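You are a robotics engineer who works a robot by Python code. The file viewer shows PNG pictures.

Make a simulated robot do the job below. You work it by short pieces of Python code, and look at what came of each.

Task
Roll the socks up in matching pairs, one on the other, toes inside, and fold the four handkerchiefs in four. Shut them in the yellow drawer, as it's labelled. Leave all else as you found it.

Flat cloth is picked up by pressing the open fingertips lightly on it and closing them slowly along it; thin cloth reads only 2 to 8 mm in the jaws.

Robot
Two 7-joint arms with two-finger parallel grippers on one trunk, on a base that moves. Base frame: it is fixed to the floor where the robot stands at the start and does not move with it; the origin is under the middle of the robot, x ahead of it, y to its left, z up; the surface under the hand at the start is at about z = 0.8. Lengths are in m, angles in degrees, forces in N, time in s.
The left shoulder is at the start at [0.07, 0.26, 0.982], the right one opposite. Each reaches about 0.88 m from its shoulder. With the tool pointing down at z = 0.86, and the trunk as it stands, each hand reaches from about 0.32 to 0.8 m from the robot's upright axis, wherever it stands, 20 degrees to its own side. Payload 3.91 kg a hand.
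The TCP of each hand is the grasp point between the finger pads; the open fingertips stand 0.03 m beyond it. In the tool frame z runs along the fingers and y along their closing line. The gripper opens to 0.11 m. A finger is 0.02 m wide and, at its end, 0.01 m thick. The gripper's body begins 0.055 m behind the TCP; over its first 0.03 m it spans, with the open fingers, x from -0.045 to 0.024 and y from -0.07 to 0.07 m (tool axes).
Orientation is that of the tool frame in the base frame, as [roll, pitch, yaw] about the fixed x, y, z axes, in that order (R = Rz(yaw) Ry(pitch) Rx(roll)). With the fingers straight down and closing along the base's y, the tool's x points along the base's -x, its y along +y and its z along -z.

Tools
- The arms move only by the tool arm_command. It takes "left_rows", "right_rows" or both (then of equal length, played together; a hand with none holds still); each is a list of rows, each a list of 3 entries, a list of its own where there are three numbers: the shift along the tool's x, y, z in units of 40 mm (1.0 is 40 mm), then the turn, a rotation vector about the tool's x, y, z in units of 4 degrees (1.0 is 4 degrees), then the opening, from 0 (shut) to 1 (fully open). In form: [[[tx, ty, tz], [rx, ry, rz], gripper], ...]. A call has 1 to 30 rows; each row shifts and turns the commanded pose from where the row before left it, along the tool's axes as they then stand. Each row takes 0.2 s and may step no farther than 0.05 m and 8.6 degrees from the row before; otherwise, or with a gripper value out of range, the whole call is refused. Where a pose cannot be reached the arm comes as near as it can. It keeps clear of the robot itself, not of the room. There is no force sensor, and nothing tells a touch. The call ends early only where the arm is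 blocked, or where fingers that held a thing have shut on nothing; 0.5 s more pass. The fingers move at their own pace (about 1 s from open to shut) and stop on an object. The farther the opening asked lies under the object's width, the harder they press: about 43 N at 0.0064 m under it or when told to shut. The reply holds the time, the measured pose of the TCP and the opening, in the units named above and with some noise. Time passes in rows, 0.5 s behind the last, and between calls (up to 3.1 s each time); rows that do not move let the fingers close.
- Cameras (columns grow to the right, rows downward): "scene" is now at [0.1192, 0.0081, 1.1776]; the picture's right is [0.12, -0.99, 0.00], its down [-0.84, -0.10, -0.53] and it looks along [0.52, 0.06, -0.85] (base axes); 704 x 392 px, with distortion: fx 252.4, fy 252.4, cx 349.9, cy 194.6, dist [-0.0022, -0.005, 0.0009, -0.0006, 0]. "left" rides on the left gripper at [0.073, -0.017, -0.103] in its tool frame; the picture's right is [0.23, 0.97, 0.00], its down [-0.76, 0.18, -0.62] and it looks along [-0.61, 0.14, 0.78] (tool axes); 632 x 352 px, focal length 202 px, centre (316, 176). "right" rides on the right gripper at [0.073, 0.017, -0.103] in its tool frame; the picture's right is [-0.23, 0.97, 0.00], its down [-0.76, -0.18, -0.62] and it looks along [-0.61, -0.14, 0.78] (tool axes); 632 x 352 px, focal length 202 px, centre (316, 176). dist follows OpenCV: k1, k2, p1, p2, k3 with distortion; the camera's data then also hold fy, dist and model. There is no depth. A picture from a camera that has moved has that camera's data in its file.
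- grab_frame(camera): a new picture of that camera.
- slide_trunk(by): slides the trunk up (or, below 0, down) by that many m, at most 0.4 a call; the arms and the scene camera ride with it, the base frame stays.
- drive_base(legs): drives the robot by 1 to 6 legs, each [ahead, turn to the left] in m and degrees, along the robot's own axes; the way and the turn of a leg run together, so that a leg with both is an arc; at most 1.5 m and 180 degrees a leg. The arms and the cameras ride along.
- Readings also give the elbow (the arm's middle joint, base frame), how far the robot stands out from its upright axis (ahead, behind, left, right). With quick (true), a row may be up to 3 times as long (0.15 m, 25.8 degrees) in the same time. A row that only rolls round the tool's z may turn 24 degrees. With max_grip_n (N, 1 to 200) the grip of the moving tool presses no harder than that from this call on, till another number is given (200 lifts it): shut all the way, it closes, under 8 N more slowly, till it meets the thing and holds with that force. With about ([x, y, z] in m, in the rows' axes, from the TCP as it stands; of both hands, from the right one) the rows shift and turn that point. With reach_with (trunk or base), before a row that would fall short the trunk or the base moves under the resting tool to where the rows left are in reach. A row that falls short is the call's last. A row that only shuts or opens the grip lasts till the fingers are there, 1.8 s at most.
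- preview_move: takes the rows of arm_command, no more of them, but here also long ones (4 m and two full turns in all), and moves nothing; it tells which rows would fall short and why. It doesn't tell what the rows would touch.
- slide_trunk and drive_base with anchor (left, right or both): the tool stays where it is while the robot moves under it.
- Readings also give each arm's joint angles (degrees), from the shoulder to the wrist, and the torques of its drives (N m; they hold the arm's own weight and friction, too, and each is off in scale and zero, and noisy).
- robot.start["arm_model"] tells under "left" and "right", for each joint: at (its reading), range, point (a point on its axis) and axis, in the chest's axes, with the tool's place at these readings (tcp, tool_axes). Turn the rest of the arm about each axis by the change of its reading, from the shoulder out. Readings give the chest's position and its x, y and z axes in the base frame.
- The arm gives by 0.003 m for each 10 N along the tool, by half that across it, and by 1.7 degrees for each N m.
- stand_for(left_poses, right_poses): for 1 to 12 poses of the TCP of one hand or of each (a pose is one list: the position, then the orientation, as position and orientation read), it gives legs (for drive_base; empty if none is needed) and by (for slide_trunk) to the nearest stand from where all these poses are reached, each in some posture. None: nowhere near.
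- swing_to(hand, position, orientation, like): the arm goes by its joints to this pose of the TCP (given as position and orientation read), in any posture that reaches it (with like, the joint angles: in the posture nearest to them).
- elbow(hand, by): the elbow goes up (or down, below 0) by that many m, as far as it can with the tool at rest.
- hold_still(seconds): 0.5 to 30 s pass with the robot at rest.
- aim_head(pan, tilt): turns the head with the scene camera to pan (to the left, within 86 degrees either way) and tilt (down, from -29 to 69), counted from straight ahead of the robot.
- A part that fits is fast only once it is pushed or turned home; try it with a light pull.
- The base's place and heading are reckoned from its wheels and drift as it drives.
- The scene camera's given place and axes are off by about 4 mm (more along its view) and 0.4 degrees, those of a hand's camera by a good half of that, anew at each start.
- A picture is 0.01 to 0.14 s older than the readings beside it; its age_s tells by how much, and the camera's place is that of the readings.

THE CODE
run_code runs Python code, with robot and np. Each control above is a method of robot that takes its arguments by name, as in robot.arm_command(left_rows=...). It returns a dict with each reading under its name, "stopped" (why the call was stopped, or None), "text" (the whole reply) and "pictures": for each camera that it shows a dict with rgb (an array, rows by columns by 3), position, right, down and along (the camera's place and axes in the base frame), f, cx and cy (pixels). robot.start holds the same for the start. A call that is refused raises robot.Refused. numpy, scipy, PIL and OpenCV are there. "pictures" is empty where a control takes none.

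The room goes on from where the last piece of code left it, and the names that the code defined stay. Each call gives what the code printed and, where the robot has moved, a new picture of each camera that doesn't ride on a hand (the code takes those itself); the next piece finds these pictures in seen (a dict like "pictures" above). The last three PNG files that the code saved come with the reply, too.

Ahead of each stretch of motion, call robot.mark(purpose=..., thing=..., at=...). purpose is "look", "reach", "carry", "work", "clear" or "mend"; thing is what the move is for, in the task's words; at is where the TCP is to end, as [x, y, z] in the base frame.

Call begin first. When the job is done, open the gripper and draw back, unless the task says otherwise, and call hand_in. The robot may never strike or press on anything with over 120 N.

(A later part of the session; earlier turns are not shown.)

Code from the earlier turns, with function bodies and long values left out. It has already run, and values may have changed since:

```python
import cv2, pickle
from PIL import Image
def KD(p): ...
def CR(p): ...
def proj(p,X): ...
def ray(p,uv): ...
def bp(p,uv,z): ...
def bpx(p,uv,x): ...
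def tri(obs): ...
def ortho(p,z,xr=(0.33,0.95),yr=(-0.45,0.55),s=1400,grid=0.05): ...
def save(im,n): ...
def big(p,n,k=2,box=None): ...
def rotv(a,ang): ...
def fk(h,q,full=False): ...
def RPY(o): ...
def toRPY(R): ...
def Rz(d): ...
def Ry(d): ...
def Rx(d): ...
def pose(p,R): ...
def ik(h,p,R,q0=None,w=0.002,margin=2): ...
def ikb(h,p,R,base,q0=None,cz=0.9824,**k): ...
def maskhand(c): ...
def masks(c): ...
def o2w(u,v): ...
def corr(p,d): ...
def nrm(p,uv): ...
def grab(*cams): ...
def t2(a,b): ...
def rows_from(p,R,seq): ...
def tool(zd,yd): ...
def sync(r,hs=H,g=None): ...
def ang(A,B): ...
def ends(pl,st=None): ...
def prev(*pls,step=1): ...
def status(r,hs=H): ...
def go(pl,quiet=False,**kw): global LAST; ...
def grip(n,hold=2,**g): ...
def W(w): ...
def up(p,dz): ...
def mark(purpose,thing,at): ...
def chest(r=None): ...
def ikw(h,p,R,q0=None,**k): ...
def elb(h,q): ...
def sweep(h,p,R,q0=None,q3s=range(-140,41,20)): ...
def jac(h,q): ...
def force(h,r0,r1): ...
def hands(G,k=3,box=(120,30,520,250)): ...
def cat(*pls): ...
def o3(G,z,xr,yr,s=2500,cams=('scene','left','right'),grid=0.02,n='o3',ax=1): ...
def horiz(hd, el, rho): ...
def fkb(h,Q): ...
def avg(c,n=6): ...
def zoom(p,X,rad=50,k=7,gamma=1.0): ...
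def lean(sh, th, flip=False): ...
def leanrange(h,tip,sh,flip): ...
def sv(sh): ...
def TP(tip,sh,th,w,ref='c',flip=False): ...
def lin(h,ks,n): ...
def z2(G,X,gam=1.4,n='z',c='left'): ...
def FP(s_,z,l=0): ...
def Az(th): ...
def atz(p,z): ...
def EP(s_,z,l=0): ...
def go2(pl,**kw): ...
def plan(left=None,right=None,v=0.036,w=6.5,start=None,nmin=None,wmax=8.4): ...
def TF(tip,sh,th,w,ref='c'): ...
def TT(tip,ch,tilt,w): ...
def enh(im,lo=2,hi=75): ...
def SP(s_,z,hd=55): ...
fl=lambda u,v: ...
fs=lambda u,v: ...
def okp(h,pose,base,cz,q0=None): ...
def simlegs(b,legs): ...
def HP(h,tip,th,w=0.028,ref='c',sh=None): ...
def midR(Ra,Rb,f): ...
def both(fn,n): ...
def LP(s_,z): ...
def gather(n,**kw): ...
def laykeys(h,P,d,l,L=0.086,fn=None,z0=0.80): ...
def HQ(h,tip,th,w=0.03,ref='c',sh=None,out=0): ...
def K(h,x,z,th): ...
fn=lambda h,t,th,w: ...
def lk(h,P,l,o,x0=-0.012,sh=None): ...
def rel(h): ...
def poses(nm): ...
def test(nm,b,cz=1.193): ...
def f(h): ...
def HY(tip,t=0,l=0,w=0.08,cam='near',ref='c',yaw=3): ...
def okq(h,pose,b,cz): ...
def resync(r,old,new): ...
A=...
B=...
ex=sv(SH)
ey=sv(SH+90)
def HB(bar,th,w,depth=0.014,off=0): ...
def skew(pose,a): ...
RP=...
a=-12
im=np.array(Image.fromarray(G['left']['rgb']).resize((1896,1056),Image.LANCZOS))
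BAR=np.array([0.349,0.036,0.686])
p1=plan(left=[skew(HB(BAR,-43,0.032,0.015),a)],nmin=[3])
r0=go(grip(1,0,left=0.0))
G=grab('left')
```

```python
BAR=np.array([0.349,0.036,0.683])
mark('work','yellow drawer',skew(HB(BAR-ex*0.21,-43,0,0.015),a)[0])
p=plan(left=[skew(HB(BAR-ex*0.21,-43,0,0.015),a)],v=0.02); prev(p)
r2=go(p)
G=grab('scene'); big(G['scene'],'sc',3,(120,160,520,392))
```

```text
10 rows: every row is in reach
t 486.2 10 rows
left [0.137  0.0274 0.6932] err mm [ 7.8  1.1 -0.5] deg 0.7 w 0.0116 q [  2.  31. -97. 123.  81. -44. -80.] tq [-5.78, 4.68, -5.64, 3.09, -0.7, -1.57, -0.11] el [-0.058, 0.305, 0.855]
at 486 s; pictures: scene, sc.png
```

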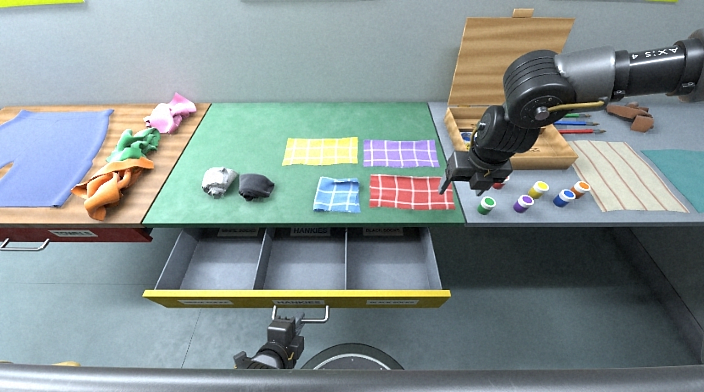

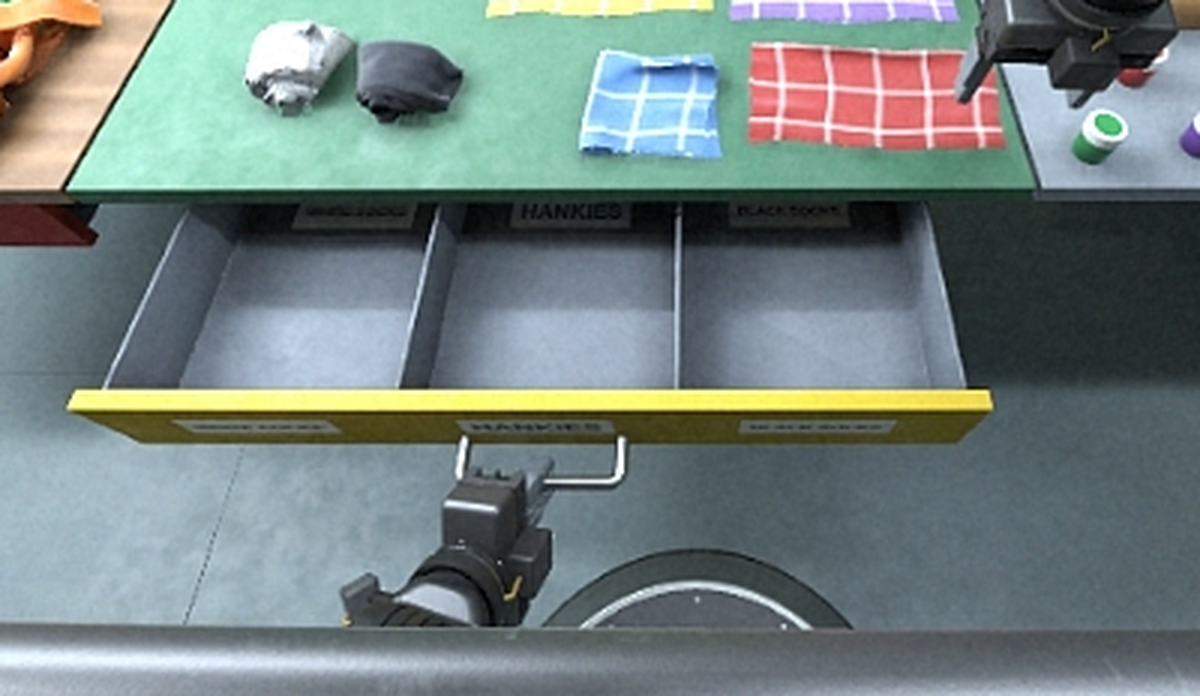

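```python
G={c:avg(c,6) for c in ['scene','left','right']}
S=G['scene']
im=np.array(Image.fromarray(S['rgb']).crop((135,215,460,320)).resize((325*6,105*6),Image.BICUBIC)).astype(float)/255
save((im**0.7*255).astype(np.uint8),'sc')
big(G['right'],'r',2)
print(force('left',r0,r2))
```

```text
[ 58.1381   0.1301 -12.8286]
at 486 s; pictures: sc.png, r.png
```

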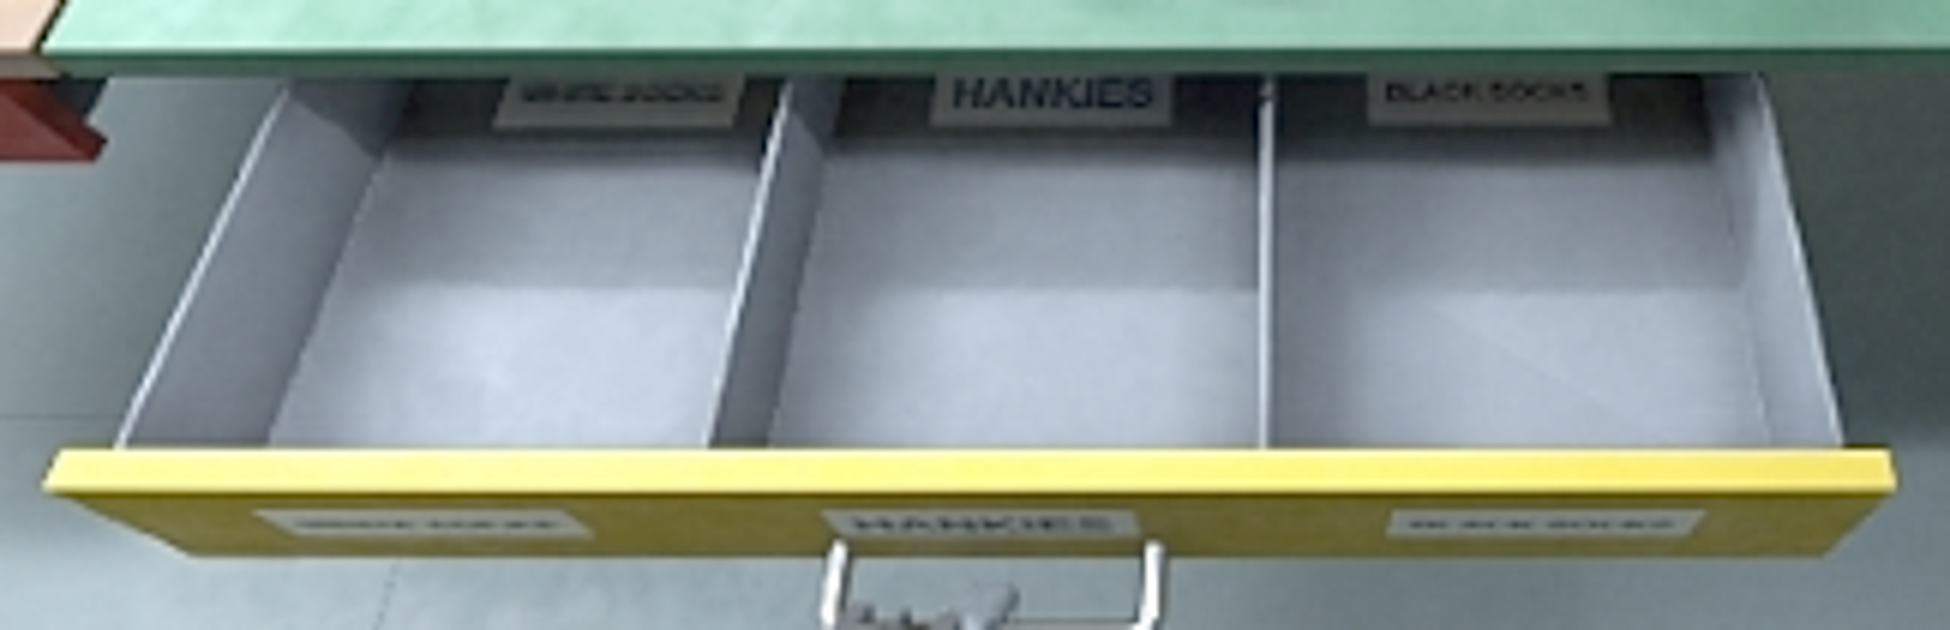

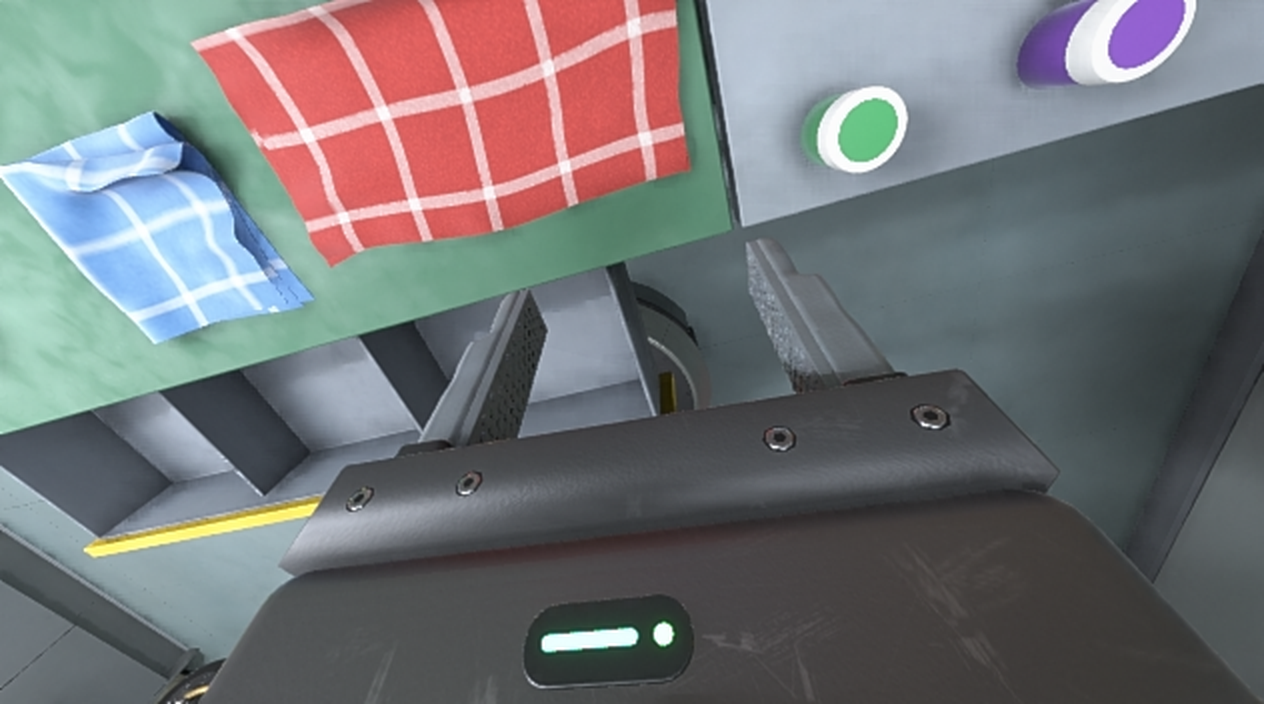

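```python
sp=lambda u,v: np.array([u/6+135-.42,v/6+215-.42]); rp=lambda u,v: np.array([u,v])/2-.25
R_=G['right']
O=np.array([0.348,0.034]); 
def loc(X): d=X[:2]-O; return np.round([d@ex[:2],d@ey[:2],X[2]],3)
print('panel outer top-left',tri([(S,sp(45,489)),(R_,rp(97,556))]))
print('panel inner top-left',tri([(S,sp(63,451)),(R_,rp(84,549))]))
for z in (0.64,0.65,0.66,0.67):
    print(z,'floor: left wall S',loc(bp(S,sp(270,443),z)),loc(bp(S,sp(388,148),z)),'R',loc(bp(R_,rp(171,484),z)),'| div S',loc(bp(S,sp(770,443),z)),loc(bp(S,sp(826,148),z)),'R',loc(bp(R_,rp(310,453),z)),'| right wall',loc(bp(S,sp(1765,440),z)),loc(bp(S,sp(1712,150),z)))
for z in (0.73,0.74,0.75,0.76):
    print(z,'tops: left wall',loc(bp(S,sp(118,446),z)),loc(bp(S,sp(288,90),z)),'R',loc(bp(R_,rp(101,537),z)),'| div',loc(bp(S,sp(705,446),z)),loc(bp(S,sp(788,85),z)),'R',loc(bp(R_,rp(262,495),z)),'| div2',loc(bp(S,sp(1265,446),z)),'right',loc(bp(S,sp(1841,446),z)))
print('table edge',loc(bp(S,sp(900,48),0.7985)), 'underside',loc(bpx(S,sp(900,72),0.369)))
```

```text
panel outer top-left (array([0.1612, 0.3952, 0.7661]), [0.985371679918541, 1.546465741385777])
panel inner top-left (array([0.1766, 0.3962, 0.7669]), [0.6615065251895942, 1.0855355228360846])
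0.64 floor: left wall S [-0.105  0.374  0.64 ] [0.056 0.374 0.64 ] R [-0.164  0.416  0.64 ] | div S [-0.105  0.127  0.64 ] [0.056 0.129 0.64 ] R [-0.165  0.157  0.64 ] | right wall [-0.105 -0.362  0.64 ] [ 0.053 -0.363  0.64 ]
0.65 floor: left wall S [-0.108  0.367  0.65 ] [0.051 0.367 0.65 ] R [-0.158  0.396  0.65 ] | div S [-0.109  0.123  0.65 ] [0.05  0.126 0.65 ] R [-0.159  0.143  0.65 ] | right wall [-0.108 -0.359  0.65 ] [ 0.048 -0.36   0.65 ]
0.66 floor: left wall S [-0.112  0.36   0.66 ] [0.046 0.361 0.66 ] R [-0.152  0.376  0.66 ] | div S [-0.112  0.12   0.66 ] [0.045 0.122 0.66 ] R [-0.153  0.129  0.66 ] | right wall [-0.111 -0.356  0.66 ] [ 0.042 -0.357  0.66 ]
0.67 floor: left wall S [-0.115  0.354  0.67 ] [0.041 0.354 0.67 ] R [-0.146  0.356  0.67 ] | div S [-0.115  0.116  0.67 ] [0.04  0.119 0.67 ] R [-0.147  0.115  0.67 ] | right wall [-0.114 -0.353  0.67 ] [ 0.037 -0.354  0.67 ]
0.73 tops: left wall [-0.135  0.38   0.73 ] [0.042 0.376 0.73 ] R [-0.166  0.419  0.73 ] | div [-0.135  0.124  0.73 ] [0.044 0.124 0.73 ] R [-0.153  0.137  0.73 ] | div2 [-0.135 -0.119  0.73 ] right [-0.136 -0.367  0.73 ]
0.74 tops: left wall [-0.138  0.372  0.74 ] [0.036 0.369 0.74 ] R [-0.158  0.394  0.74 ] | div [-0.138  0.12   0.74 ] [0.038 0.12  0.74 ] R [-0.146  0.12   0.74 ] | div2 [-0.138 -0.119  0.74 ] right [-0.139 -0.364  0.74 ]
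0.75 tops: left wall [-0.141  0.364  0.75 ] [0.03  0.361 0.75 ] R [-0.15   0.368  0.75 ] | div [-0.141  0.116  0.75 ] [0.032 0.116 0.75 ] R [-0.138  0.103  0.75 ] | div2 [-0.141 -0.119  0.75 ] right [-0.142 -0.36   0.75 ]
0.76 tops: left wall [-0.144  0.357  0.76 ] [0.025 0.354 0.76 ] R [-0.143  0.342  0.76 ] | div [-0.144  0.112  0.76 ] [0.026 0.112 0.76 ] R [-0.131  0.086  0.76 ] | div2 [-0.144 -0.119  0.76 ] right [-0.145 -0.357  0.76 ]
table edge [0.024 0.05  0.798] underside [0.024 0.055 0.776]
at 486 s; pictures: none, as the robot has not moved
```

```python
def DR(u,v,z): return np.array([O[0],O[1],0])+ex*u+ey*v+[0,0,z]
save(ortho(S,0.82,(0.38,0.62),(0.08,0.42),2500,0.02),'o3')
B2=BAR-ex*0.203
p1=lin('left',[skew(HB(B2,-43,0.034,0.015),a)],[2])
BK=np.array([0.48,0.195,0.88])
p2=plan(left=[skew(HB(B2+[0,0,0.002],-40,0.036,-0.03),a),HQ('left',[0.135,0.05,0.79],-22,0.05,sh=-10,out=5),HQ('left',[0.25,0.11,0.87],-8,0.08,sh=-45,out=3),HY(BK,8,0,0.11,'away',yaw=3)],start=ends(p1),v=0.042,w=7.5)
prev(p1,p2)
```

```text
20 rows: left hand would fall short: row 6, 7, 8, 9, 10, 11, 12, 13, 14 (row 6: joint 4, 5 at its end (1 is at the shoulder); short by 0.029 m and 7.0 degrees; another posture of the arm reaches the last pose; with reach_with the robot looks for a place from which the rows are in reach)
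at 486 s; pictures: scene, o3.png
```

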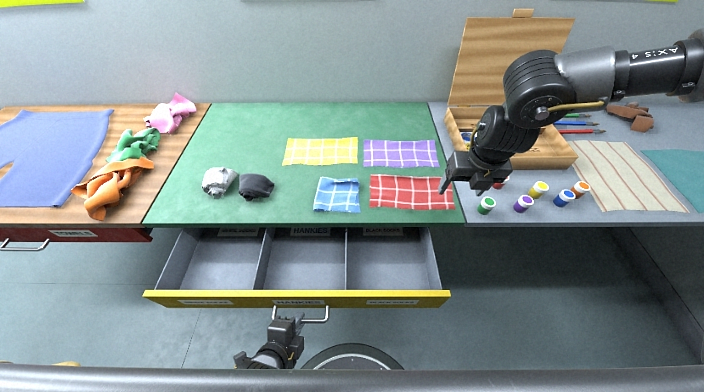

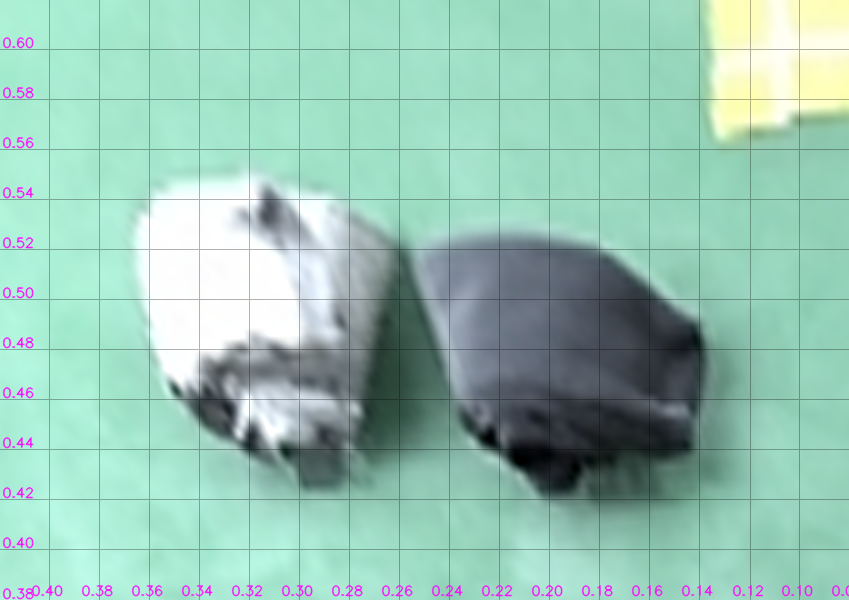

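```python
BK=np.array([0.478,0.19,0.885])
cands={
'A':[skew(HB(B2+[0,0.005,0.002],-43,0.036,-0.025),-16),skew(HQ('left',[0.125,0.16,0.745],-45,0.045),-25),skew(HQ('left',[0.14,0.28,0.81],-42,0.06),-30),HQ('left',[0.30,0.28,0.87],-20,0.085,sh=-35,out=12),HY(BK,8,0,0.11,'away',yaw=3)],
'B':[skew(HB(B2+[0,0.005,0.002],-45,0.036,-0.025),-20),skew(HQ('left',[0.125,0.12,0.76],-52,0.045),-35),skew(HQ('left',[0.16,0.20,0.825],-50,0.06),-38),HQ('left',[0.32,0.22,0.87],-22,0.085,sh=-40,out=14),HY(BK,8,0,0.11,'away',yaw=3)],
'C':[skew(HB(B2+[0,0.005,0.002],-47,0.036,-0.025),-20),skew(HQ('left',[0.125,0.09,0.775],-62,0.045),-35),skew(HQ('left',[0.19,0.14,0.84],-60,0.06),-35),HQ('left',[0.34,0.18,0.875],-25,0.085,sh=-42,out=16),HY(BK,8,0,0.11,'away',yaw=3)]}
PL={}
for k,v in cands.items():
    PL[k]=plan(left=v,start=ends(p1),v=0.044,w=7.5); print(k,end=' '); prev(p1,PL[k])
```

```text
A 27 rows: every row is in reach
B 27 rows: every row is in reach
C 28 rows: every row is in reach
at 486 s; pictures: scene
```

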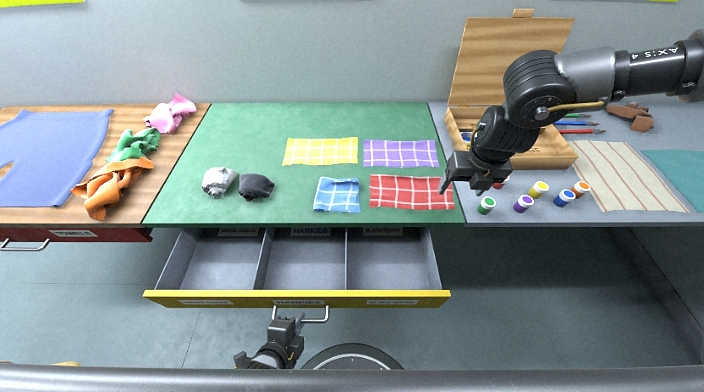

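```python
def boxpts(lo,hi,n=(3,5,3)):
    g=np.meshgrid(*[np.linspace(lo[i],hi[i],n[i]) for i in range(3)]); return np.c_[[a.ravel() for a in g]].T
def gpts(h,w):
    s=-1 if h=='left' else 1
    parts={'fing':np.vstack([boxpts((-.01,sg*w/2,-.0),(.01,sg*(w/2+.01),.03),(2,2,3)) for sg in(1,-1)]+[boxpts((-.012,sg*w/2,-.055),(.012,sg*(w/2+.018),.0),(2,2,4)) for sg in(1,-1)]),
      'body':np.vstack([boxpts((-.026,-.07,-.10),(.026,.07,-.055),(3,9,3)),boxpts((-.047,-.035,-.11),(-.026,.035,-.055),(2,4,3))]),
      'cam':boxpts((.068,s*.02-.02,-.143),(.108,s*.02+.02,-.10),(3,3,3)),
      'wrist':np.array([[.045*np.cos(a),.045*np.sin(a),z] for a in np.linspace(0,6.28,10) for z in np.linspace(-.10,-.28,7)])}
    return parts
OBS={'front':((-.166,-.372,.655),(-.147,.372,.767)),'divL':((-.147,.116,.67),(.04,.122,.741)),'divR':((-.147,-.122,.67),(.04,-.116,.741)),
 'sideL':((-.147,.355,.66),(.05,.363,.756)),'sideR':((-.147,-.363,.66),(.05,-.355,.756)),'back':((.04,-.36,.66),(.05,.36,.756)),'table':((.024,-.9,.775),(.6,.9,.80))}
def clear(pl,skip=()):
    out={}
    for h,seq in pl.items():
        for i,(p,R,g) in enumerate(seq):
            for pn,Q in gpts(h,g*0.11).items():
                X=p+Q@R.T; d=X[:,:2]-O; Lc=np.c_[d@EXD[:2],d@EYD[:2],X[:,2]]
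                for on,(lo,hi) in OBS.items():
                    if on in skip: continue
                    q=np.maximum(np.array(lo)-Lc,Lc-np.array(hi)); dist=(np.linalg.norm(np.maximum(q,0),axis=1)+np.minimum(q.max(1),0)).min()
                    k=(h,pn,on)
                    if k not in out or dist<out[k][0]: out[k]=(round(float(dist),3),i)
    print(sorted([(v[0],v[1],'/'.join(k)) for k,v in out.items() if v[0]<0.03]))
EXD=sv(3.4); EYD=sv(93.4)
def DR(u,v,z): return np.array([O[0],O[1],0])+EXD*u+EYD*v+[0,0,z]
def loc(X): d=X[:2]-O; return np.round([d@EXD[:2],d@EYD[:2],X[2]],3)
for k in PL: print(k,end=' '); clear(PL[k])
```

```text
A [(0.019, 0, 'left/fing/front')]
B [(0.017, 0, 'left/fing/front')]
C [(0.017, 0, 'left/fing/front')]
at 486 s; pictures: none, as the robot has not moved
```

```python
mark('clear','yellow drawer handle',p1['left'][-1][0]); go(p1)
mark('reach','black socks roll',PL['B']['left'][-1][0]); r=go(PL['B'])
G={c:avg(c,4) for c in ['scene','left']}
big(G['left'],'l',2)
save(np.hstack([ortho(G['left'],0.80,(0.38,0.62),(0.08,0.42),2500,0.02),ortho(G['left'],0.83,(0.38,0.62),(0.08,0.42),2500,0.02)]),'o3')
```

```text
t 486.9 2 rows
left [0.1375 0.0262 0.6929] err mm [ 1.3 -0.5 -0.8] deg 0.2 w 0.0337 q [ -0.  32. -93. 123.  78. -44. -80.] tq [0.99, 5.87, 0.59, 3.0, -0.29, 1.0, 0.09] el [-0.069, 0.307, 0.856]
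t 492.4 25 rows
left [0.4748 0.1894 0.9139] err mm [ 1.  -0.4 -0.8] deg 0.2 w 0.1076 q [  98.   33. -109.   87.  -71.    1.  -36.] tq [25.77, 0.85, 10.9, -3.35, -0.1, 0.06, 0.1] el [0.263, 0.336, 1.231]
at 492 s; pictures: scene, l.png, o3.png
```

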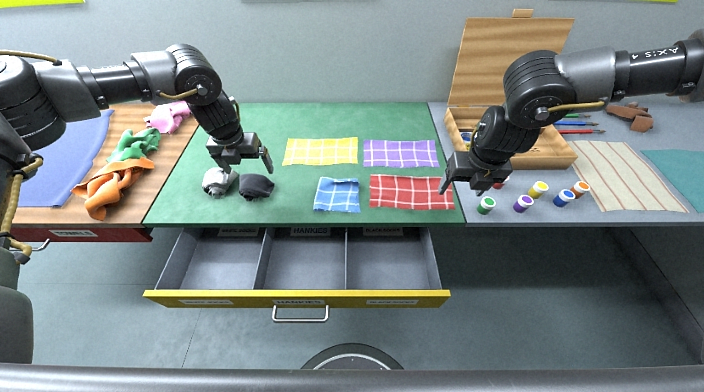

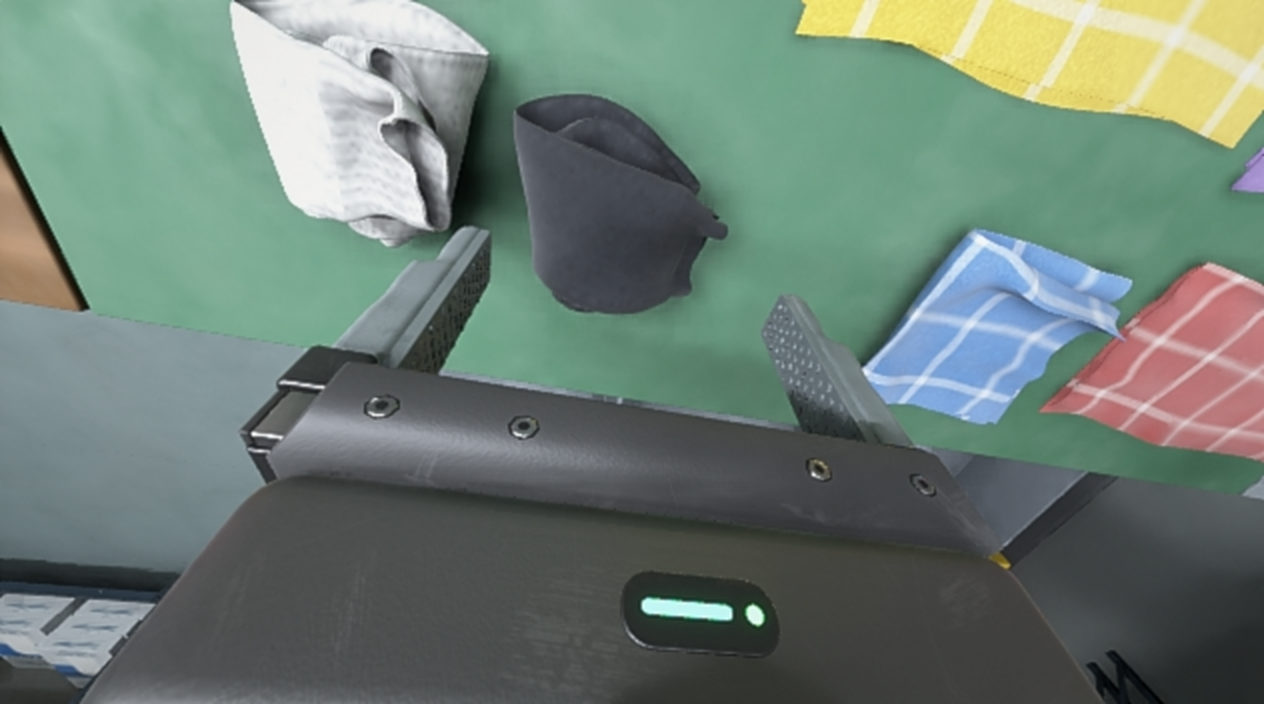

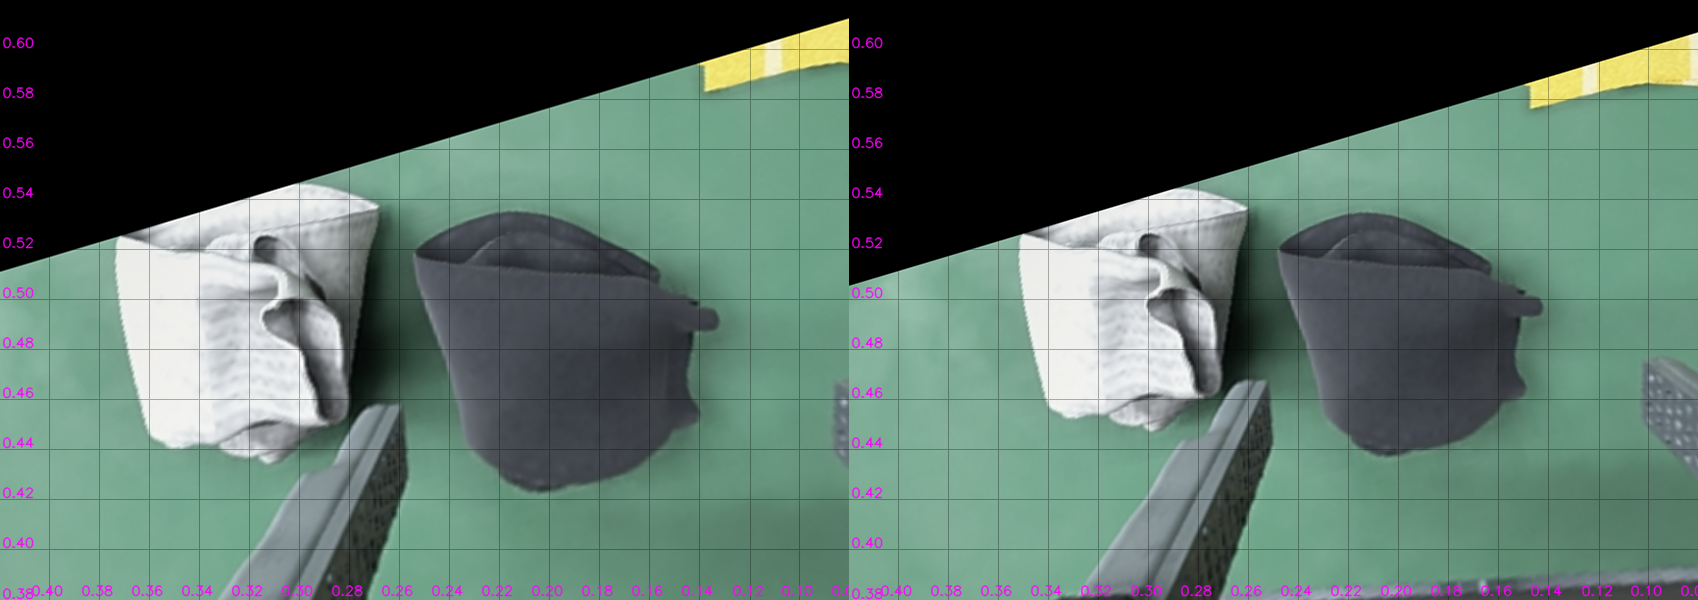

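```python
BK=np.array([0.478,0.1905,0.8045])
p1=plan(left=[HY(up(BK,0.03),8,0,0.104,'away',yaw=0),HY(BK,8,0,0.104,'away',yaw=0)],v=0.025)
p2=lin('left',[HY(BK,8,0,0.104,'away',yaw=0)],[1])
mark('reach','black socks roll',p1['left'][-1][0]); go(p1)
G=grab('left'); im0=G['left']['rgb']
p2=lin('left',[HY(BK+[0,0,0.001],8,0,0.038,'away',yaw=0)],[5]); go(p2)
G=grab('left'); save(np.array(Image.fromarray(np.vstack([im0[:250,100:540],G['left']['rgb'][:250,100:540]])).resize((1100,1250),Image.LANCZOS)),'l')
PK=DR(-0.070,-0.190,0.675)
p3=plan(left=[HY(up(BK,0.05),8,0,0.038,'away',yaw=0),HY([0.36,0.03,0.865],9,0,0.038,'away',yaw=2),HY(up(PK,0.135)+[0,0.012,0],10,0,0.038,'away',yaw=3),HY(PK,10,0,0.038,'away',yaw=3)],v=0.034)
p4=plan(left=[HY(PK,10,0,0.098,'away',yaw=3),HY(up(PK,0.14),10,0,0.098,'away',yaw=3)],start=ends(p3))
prev(p3,p4); clear(p3); clear(p4)
```

```text
t 493.9 5 rows
left [0.4748 0.1902 0.8343] err mm [ 1.  -0.3  0.1] deg 0.2 w 0.1036 q [  90.   32. -111.   82.  -64.   -3.  -43.] tq [24.94, 1.36, 9.43, -2.59, -0.01, 0.09, 0.14] el [0.269, 0.329, 1.181]
t 496.7 5 rows
left [0.4749 0.1894 0.8349] err mm [ 1.1 -1.1 -0.3] deg 0.3 w 0.037 q [  90.   32. -111.   82.  -64.   -4.  -42.] tq [25.12, 1.61, 9.85, -3.02, -0.06, -0.06, 0.15] el [0.269, 0.328, 1.182]
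28 rows: every row is in reach
[(0.013, 18, 'left/body/divR'), (0.015, 18, 'left/body/front'), (0.024, 18, 'left/cam/table'), (0.027, 0, 'left/fing/table'), (0.029, 16, 'left/fing/divR')]
[(0.001, 4, 'left/fing/divR'), (0.013, 0, 'left/body/divR'), (0.015, 0, 'left/body/front'), (0.024, 2, 'left/cam/table')]
at 497 s; pictures: scene, l.png
```

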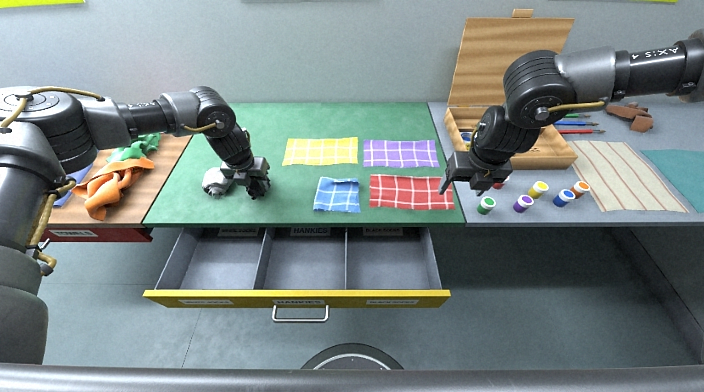

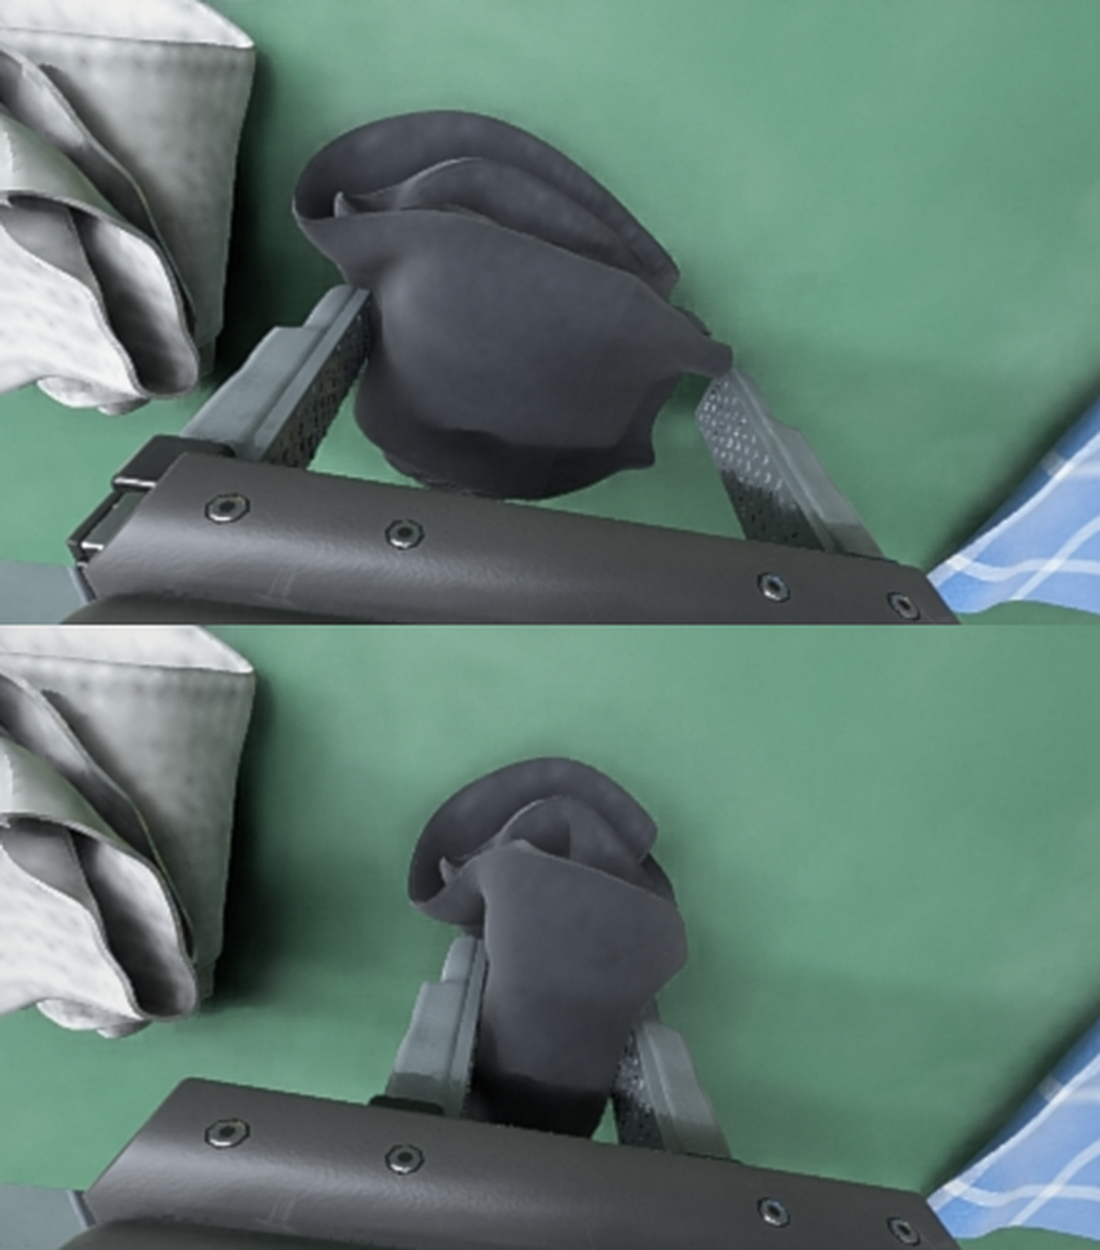

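```python
for v in (-0.215,-0.205):
    PK=DR(-0.068,v,0.676)
    p3=plan(left=[HY(up(BK,0.05),8,0,0.038,'away',yaw=0),HY([0.36,0.03,0.865],9,1,0.038,'away',yaw=2),HY(up(PK,0.125)+[0,0.015,0],10,2,0.038,'away',yaw=3),HY(PK,10,2,0.038,'away',yaw=3)],v=0.034)
    p4=plan(left=[HY(PK,10,2,0.098,'away',yaw=3),HY(up(PK,0.14),10,2,0.098,'away',yaw=3)],start=ends(p3))
    t=prev(p3,p4); clear(p3); clear(p4)
    if 'every row' in t: break
if 'every row' in t:
    mark('carry','black socks roll',p3['left'][-1][0]); r=go(p3)
    G={c:avg(c,3) for c in ['scene','left']}
    big(G['left'],'l',2); big(G['scene'],'sc',4,(280,190,480,330))
```

```text
28 rows: every row is in reach
[(0.017, 18, 'left/body/front'), (0.023, 18, 'left/body/divR'), (0.023, 18, 'left/cam/table'), (0.027, 0, 'left/fing/table')]
[(0.017, 2, 'left/body/front'), (0.023, 0, 'left/body/divR'), (0.023, 2, 'left/cam/table'), (0.024, 3, 'left/fing/divR')]
t 501.4 19 rows
left [ 0.2883 -0.1847  0.7056] err mm [ 0.7 -0.8  0.1] deg 0.4 w 0.0366 q [  72.  -15. -118.   82.  -64.  -24.    8.] tq [19.91, -1.53, 8.75, -1.36, -0.13, -0.17, 0.15] el [0.286, 0.028, 1.072]
at 502 s; pictures: scene, l.png, sc.png
```

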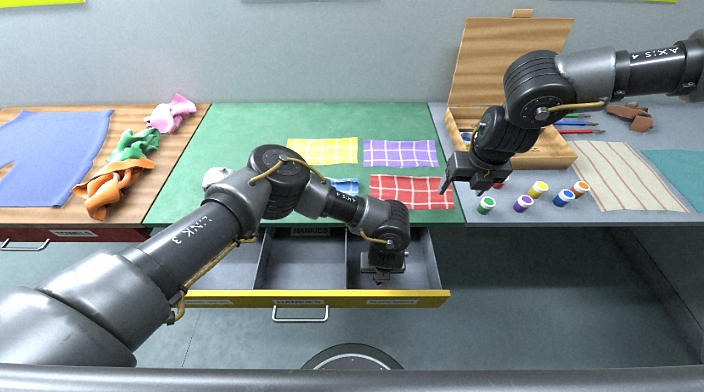

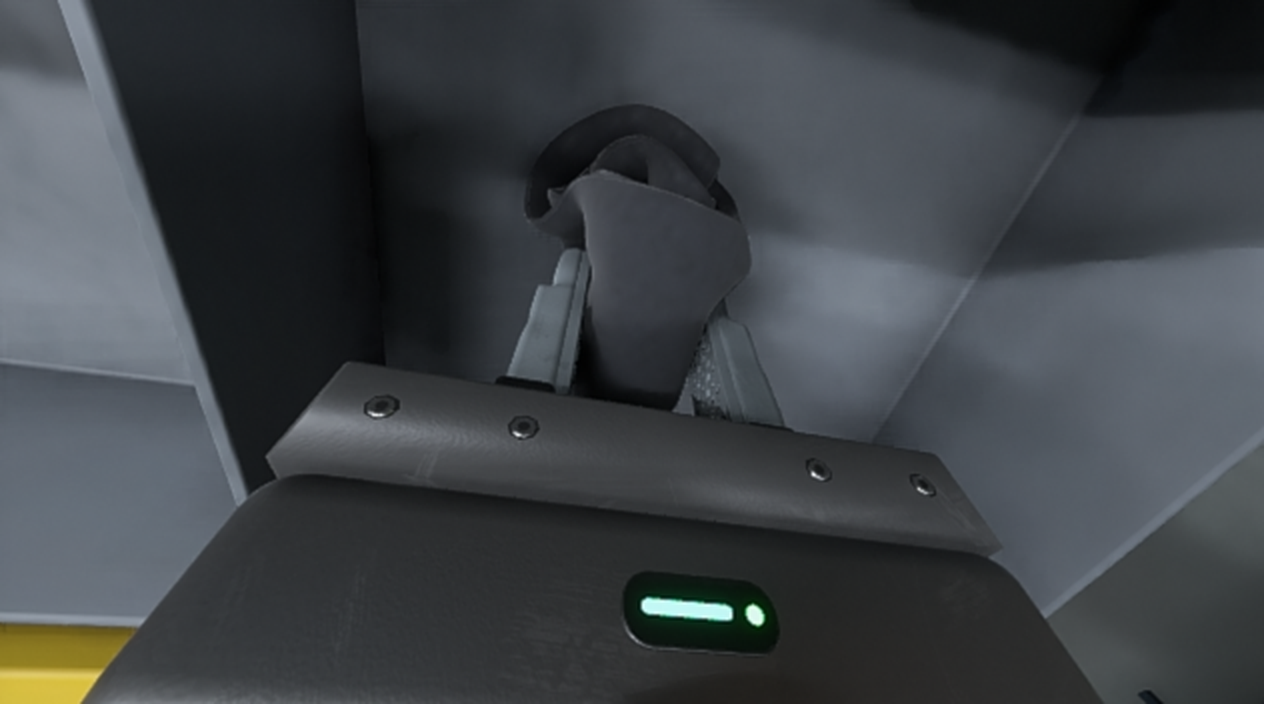

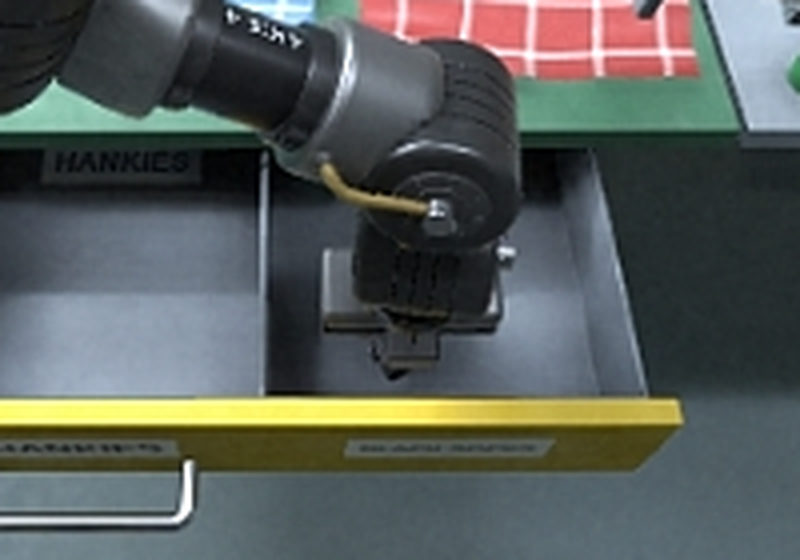

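```python
L_=G['left']
for z in (0.66,0.665,0.67,0.675):
    print(z,'div',loc(bp(L_,rp(360,20),z)),loc(bp(L_,rp(385,355),z)),'wall',loc(bp(L_,rp(1085,110),z)),loc(bp(L_,rp(875,440),z)),'front mid',loc(bp(L_,rp(5,360),z)),loc(bp(L_,rp(190,383),z)))
for z in (0.735,0.74,0.745,0.755): print(z,'div top',loc(bp(L_,rp(70,0),z)),loc(bp(L_,rp(240,495),z)),'wall top',loc(bp(L_,rp(1045,612),z)),loc(bp(L_,rp(1260,432),z)))
```

```text
0.66 div [-0.006 -0.122  0.66 ] [-0.124 -0.12   0.66 ] wall [ 0.024 -0.37   0.66 ] [-0.136 -0.371  0.66 ] front mid [-0.151  0.025  0.66 ] [-0.152 -0.04   0.66 ]
0.665 div [-0.006 -0.124  0.665] [-0.121 -0.123  0.665] wall [ 0.023 -0.365  0.665] [-0.132 -0.366  0.665] front mid [-0.147  0.018  0.665] [-0.148 -0.045  0.665]
0.67 div [-0.007 -0.126  0.67 ] [-0.117 -0.125  0.67 ] wall [ 0.022 -0.359  0.67 ] [-0.128 -0.36   0.67 ] front mid [-0.143  0.011  0.67 ] [-0.144 -0.05   0.67 ]
0.675 div [-0.007 -0.129  0.675] [-0.114 -0.128  0.675] wall [ 0.02  -0.354  0.675] [-0.125 -0.355  0.675] front mid [-0.139  0.004  0.675] [-0.139 -0.054  0.675]
0.735 div top [-0.019 -0.116  0.735] [-0.126 -0.115  0.735] wall top [-0.161 -0.421  0.735] [-0.058 -0.419  0.735]
0.74 div top [-0.019 -0.12   0.74 ] [-0.12 -0.12  0.74] wall top [-0.153 -0.408  0.74 ] [-0.056 -0.405  0.74 ]
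0.745 div top [-0.019 -0.125  0.745] [-0.114 -0.125  0.745] wall top [-0.145 -0.394  0.745] [-0.053 -0.392  0.745]
0.755 div top [-0.019 -0.134  0.755] [-0.101 -0.134  0.755] wall top [-0.128 -0.368  0.755] [-0.049 -0.366  0.755]
at 502 s; pictures: none, as the robot has not moved
```

```python
mark('clear','black socks roll',HY(up(PK,0.14),10,2,0.1,'away')[0])
p1=lin('left',[HY(PK+[0,0,0.001],10,2,0.102,'away',yaw=3)],[6]); go(p1,quiet=True)
G=grab('left'); im0=G['left']['rgb']
WH=np.array([0.492,0.313,0.8045])
pa=plan(left=[HY(up(PK,0.075),10,2,0.104,'away',yaw=3),HY(up(PK,0.16)+[0.012,0.05,0],10,1,0.104,'away',yaw=3),HY([0.41,0.13,0.885],9,0,0.104,'away',yaw=2),HY(up(WH,0.075),8,0,0.104,'away',yaw=0)],v=0.042)
prev(pa); clear(pa)
big(G['left'],'l',2)
```

```text
18 rows: every row is in reach
[(0.019, 0, 'left/body/front'), (0.022, 0, 'left/fing/divR')]
at 509 s; pictures: scene, l.png
```

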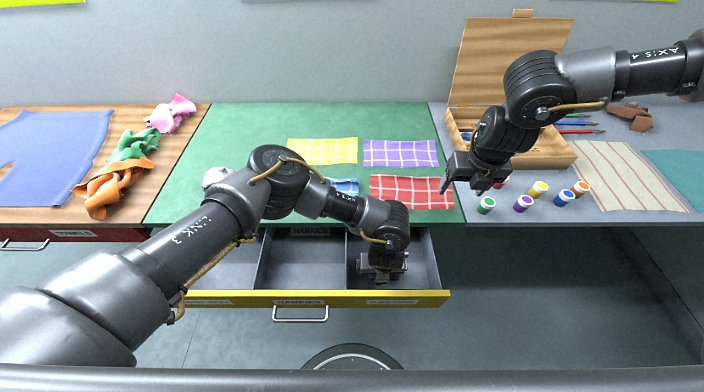

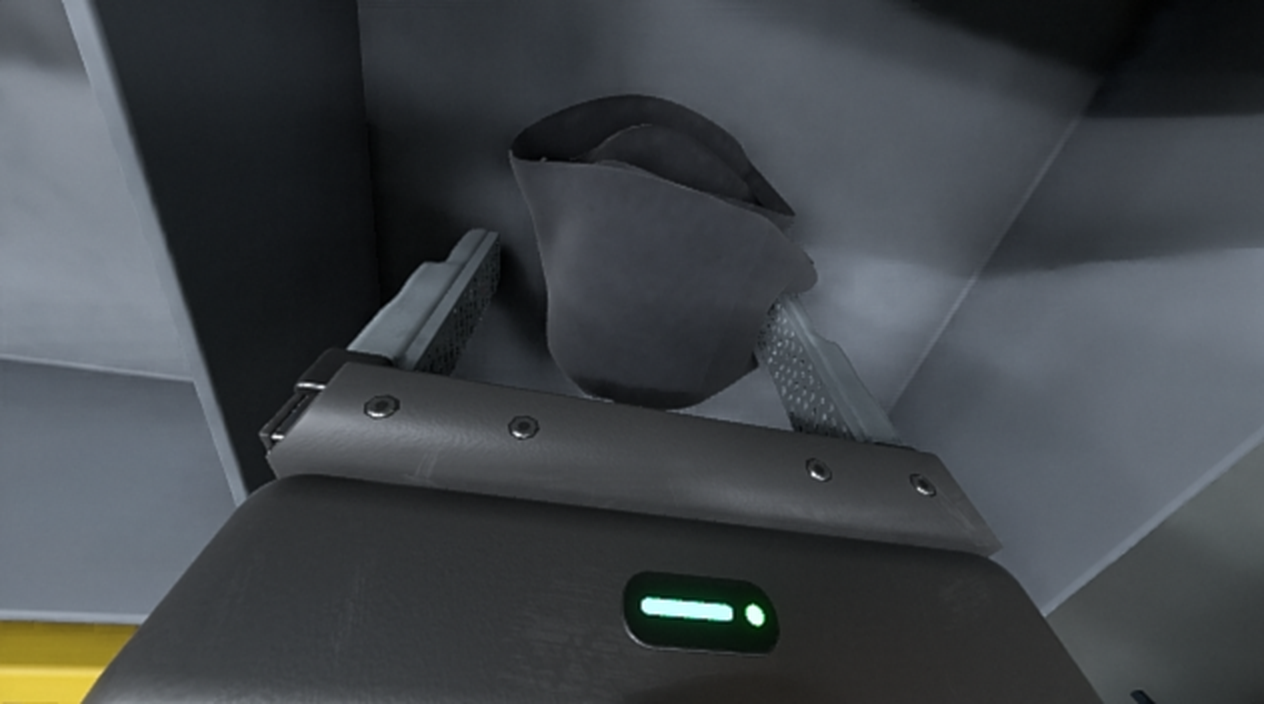

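```python
PK2=PK+[0,-0.009,0]
pa=plan(left=[HY(up(PK2,0.004),10,2,0.11,'away',yaw=3),HY(up(PK2,0.075),10,2,0.11,'away',yaw=3),HY(up(PK,0.16)+[0.012,0.05,0],10,1,0.108,'away',yaw=3),HY([0.41,0.13,0.885],9,0,0.104,'away',yaw=2),HY(up(WH,0.075),8,0,0.104,'away',yaw=0)],v=0.042,nmin=[2,2,1,1,1])
t=prev(pa); clear(pa)
if 'every row' in t:
    go({'left':pa['left'][:5]},quiet=True) if False else None
    mark('reach','white socks roll',pa['left'][-1][0]); go(pa)
    G={c:avg(c,4) for c in ['scene','left']}
    big(G['left'],'l',2); big(G['scene'],'sc',6,(320,215,460,310))
    save(np.hstack([ortho(G['left'],0.80,(0.38,0.62),(0.16,0.46),2500,0.02),ortho(G['left'],0.83,(0.38,0.62),(0.16,0.46),2500,0.02)]),'o3')
```

```text
19 rows: every row is in reach
[(0.017, 0, 'left/body/front'), (0.024, 0, 'left/cam/table'), (0.025, 0, 'left/fing/divR'), (0.028, 0, 'left/body/divR')]
t 513.6 19 rows
left [0.4888 0.3132 0.9081] err mm [ 1.   0.2 -1.1] deg 0.2 w 0.1036 q [ 104.   39. -126.   76.  -59.   12.  -54.] tq [25.65, -0.56, 9.1, -4.47, -0.01, -0.19, 0.16] el [0.235, 0.371, 1.252]
at 514 s; pictures: scene, l.png, sc.png, o3.png
```

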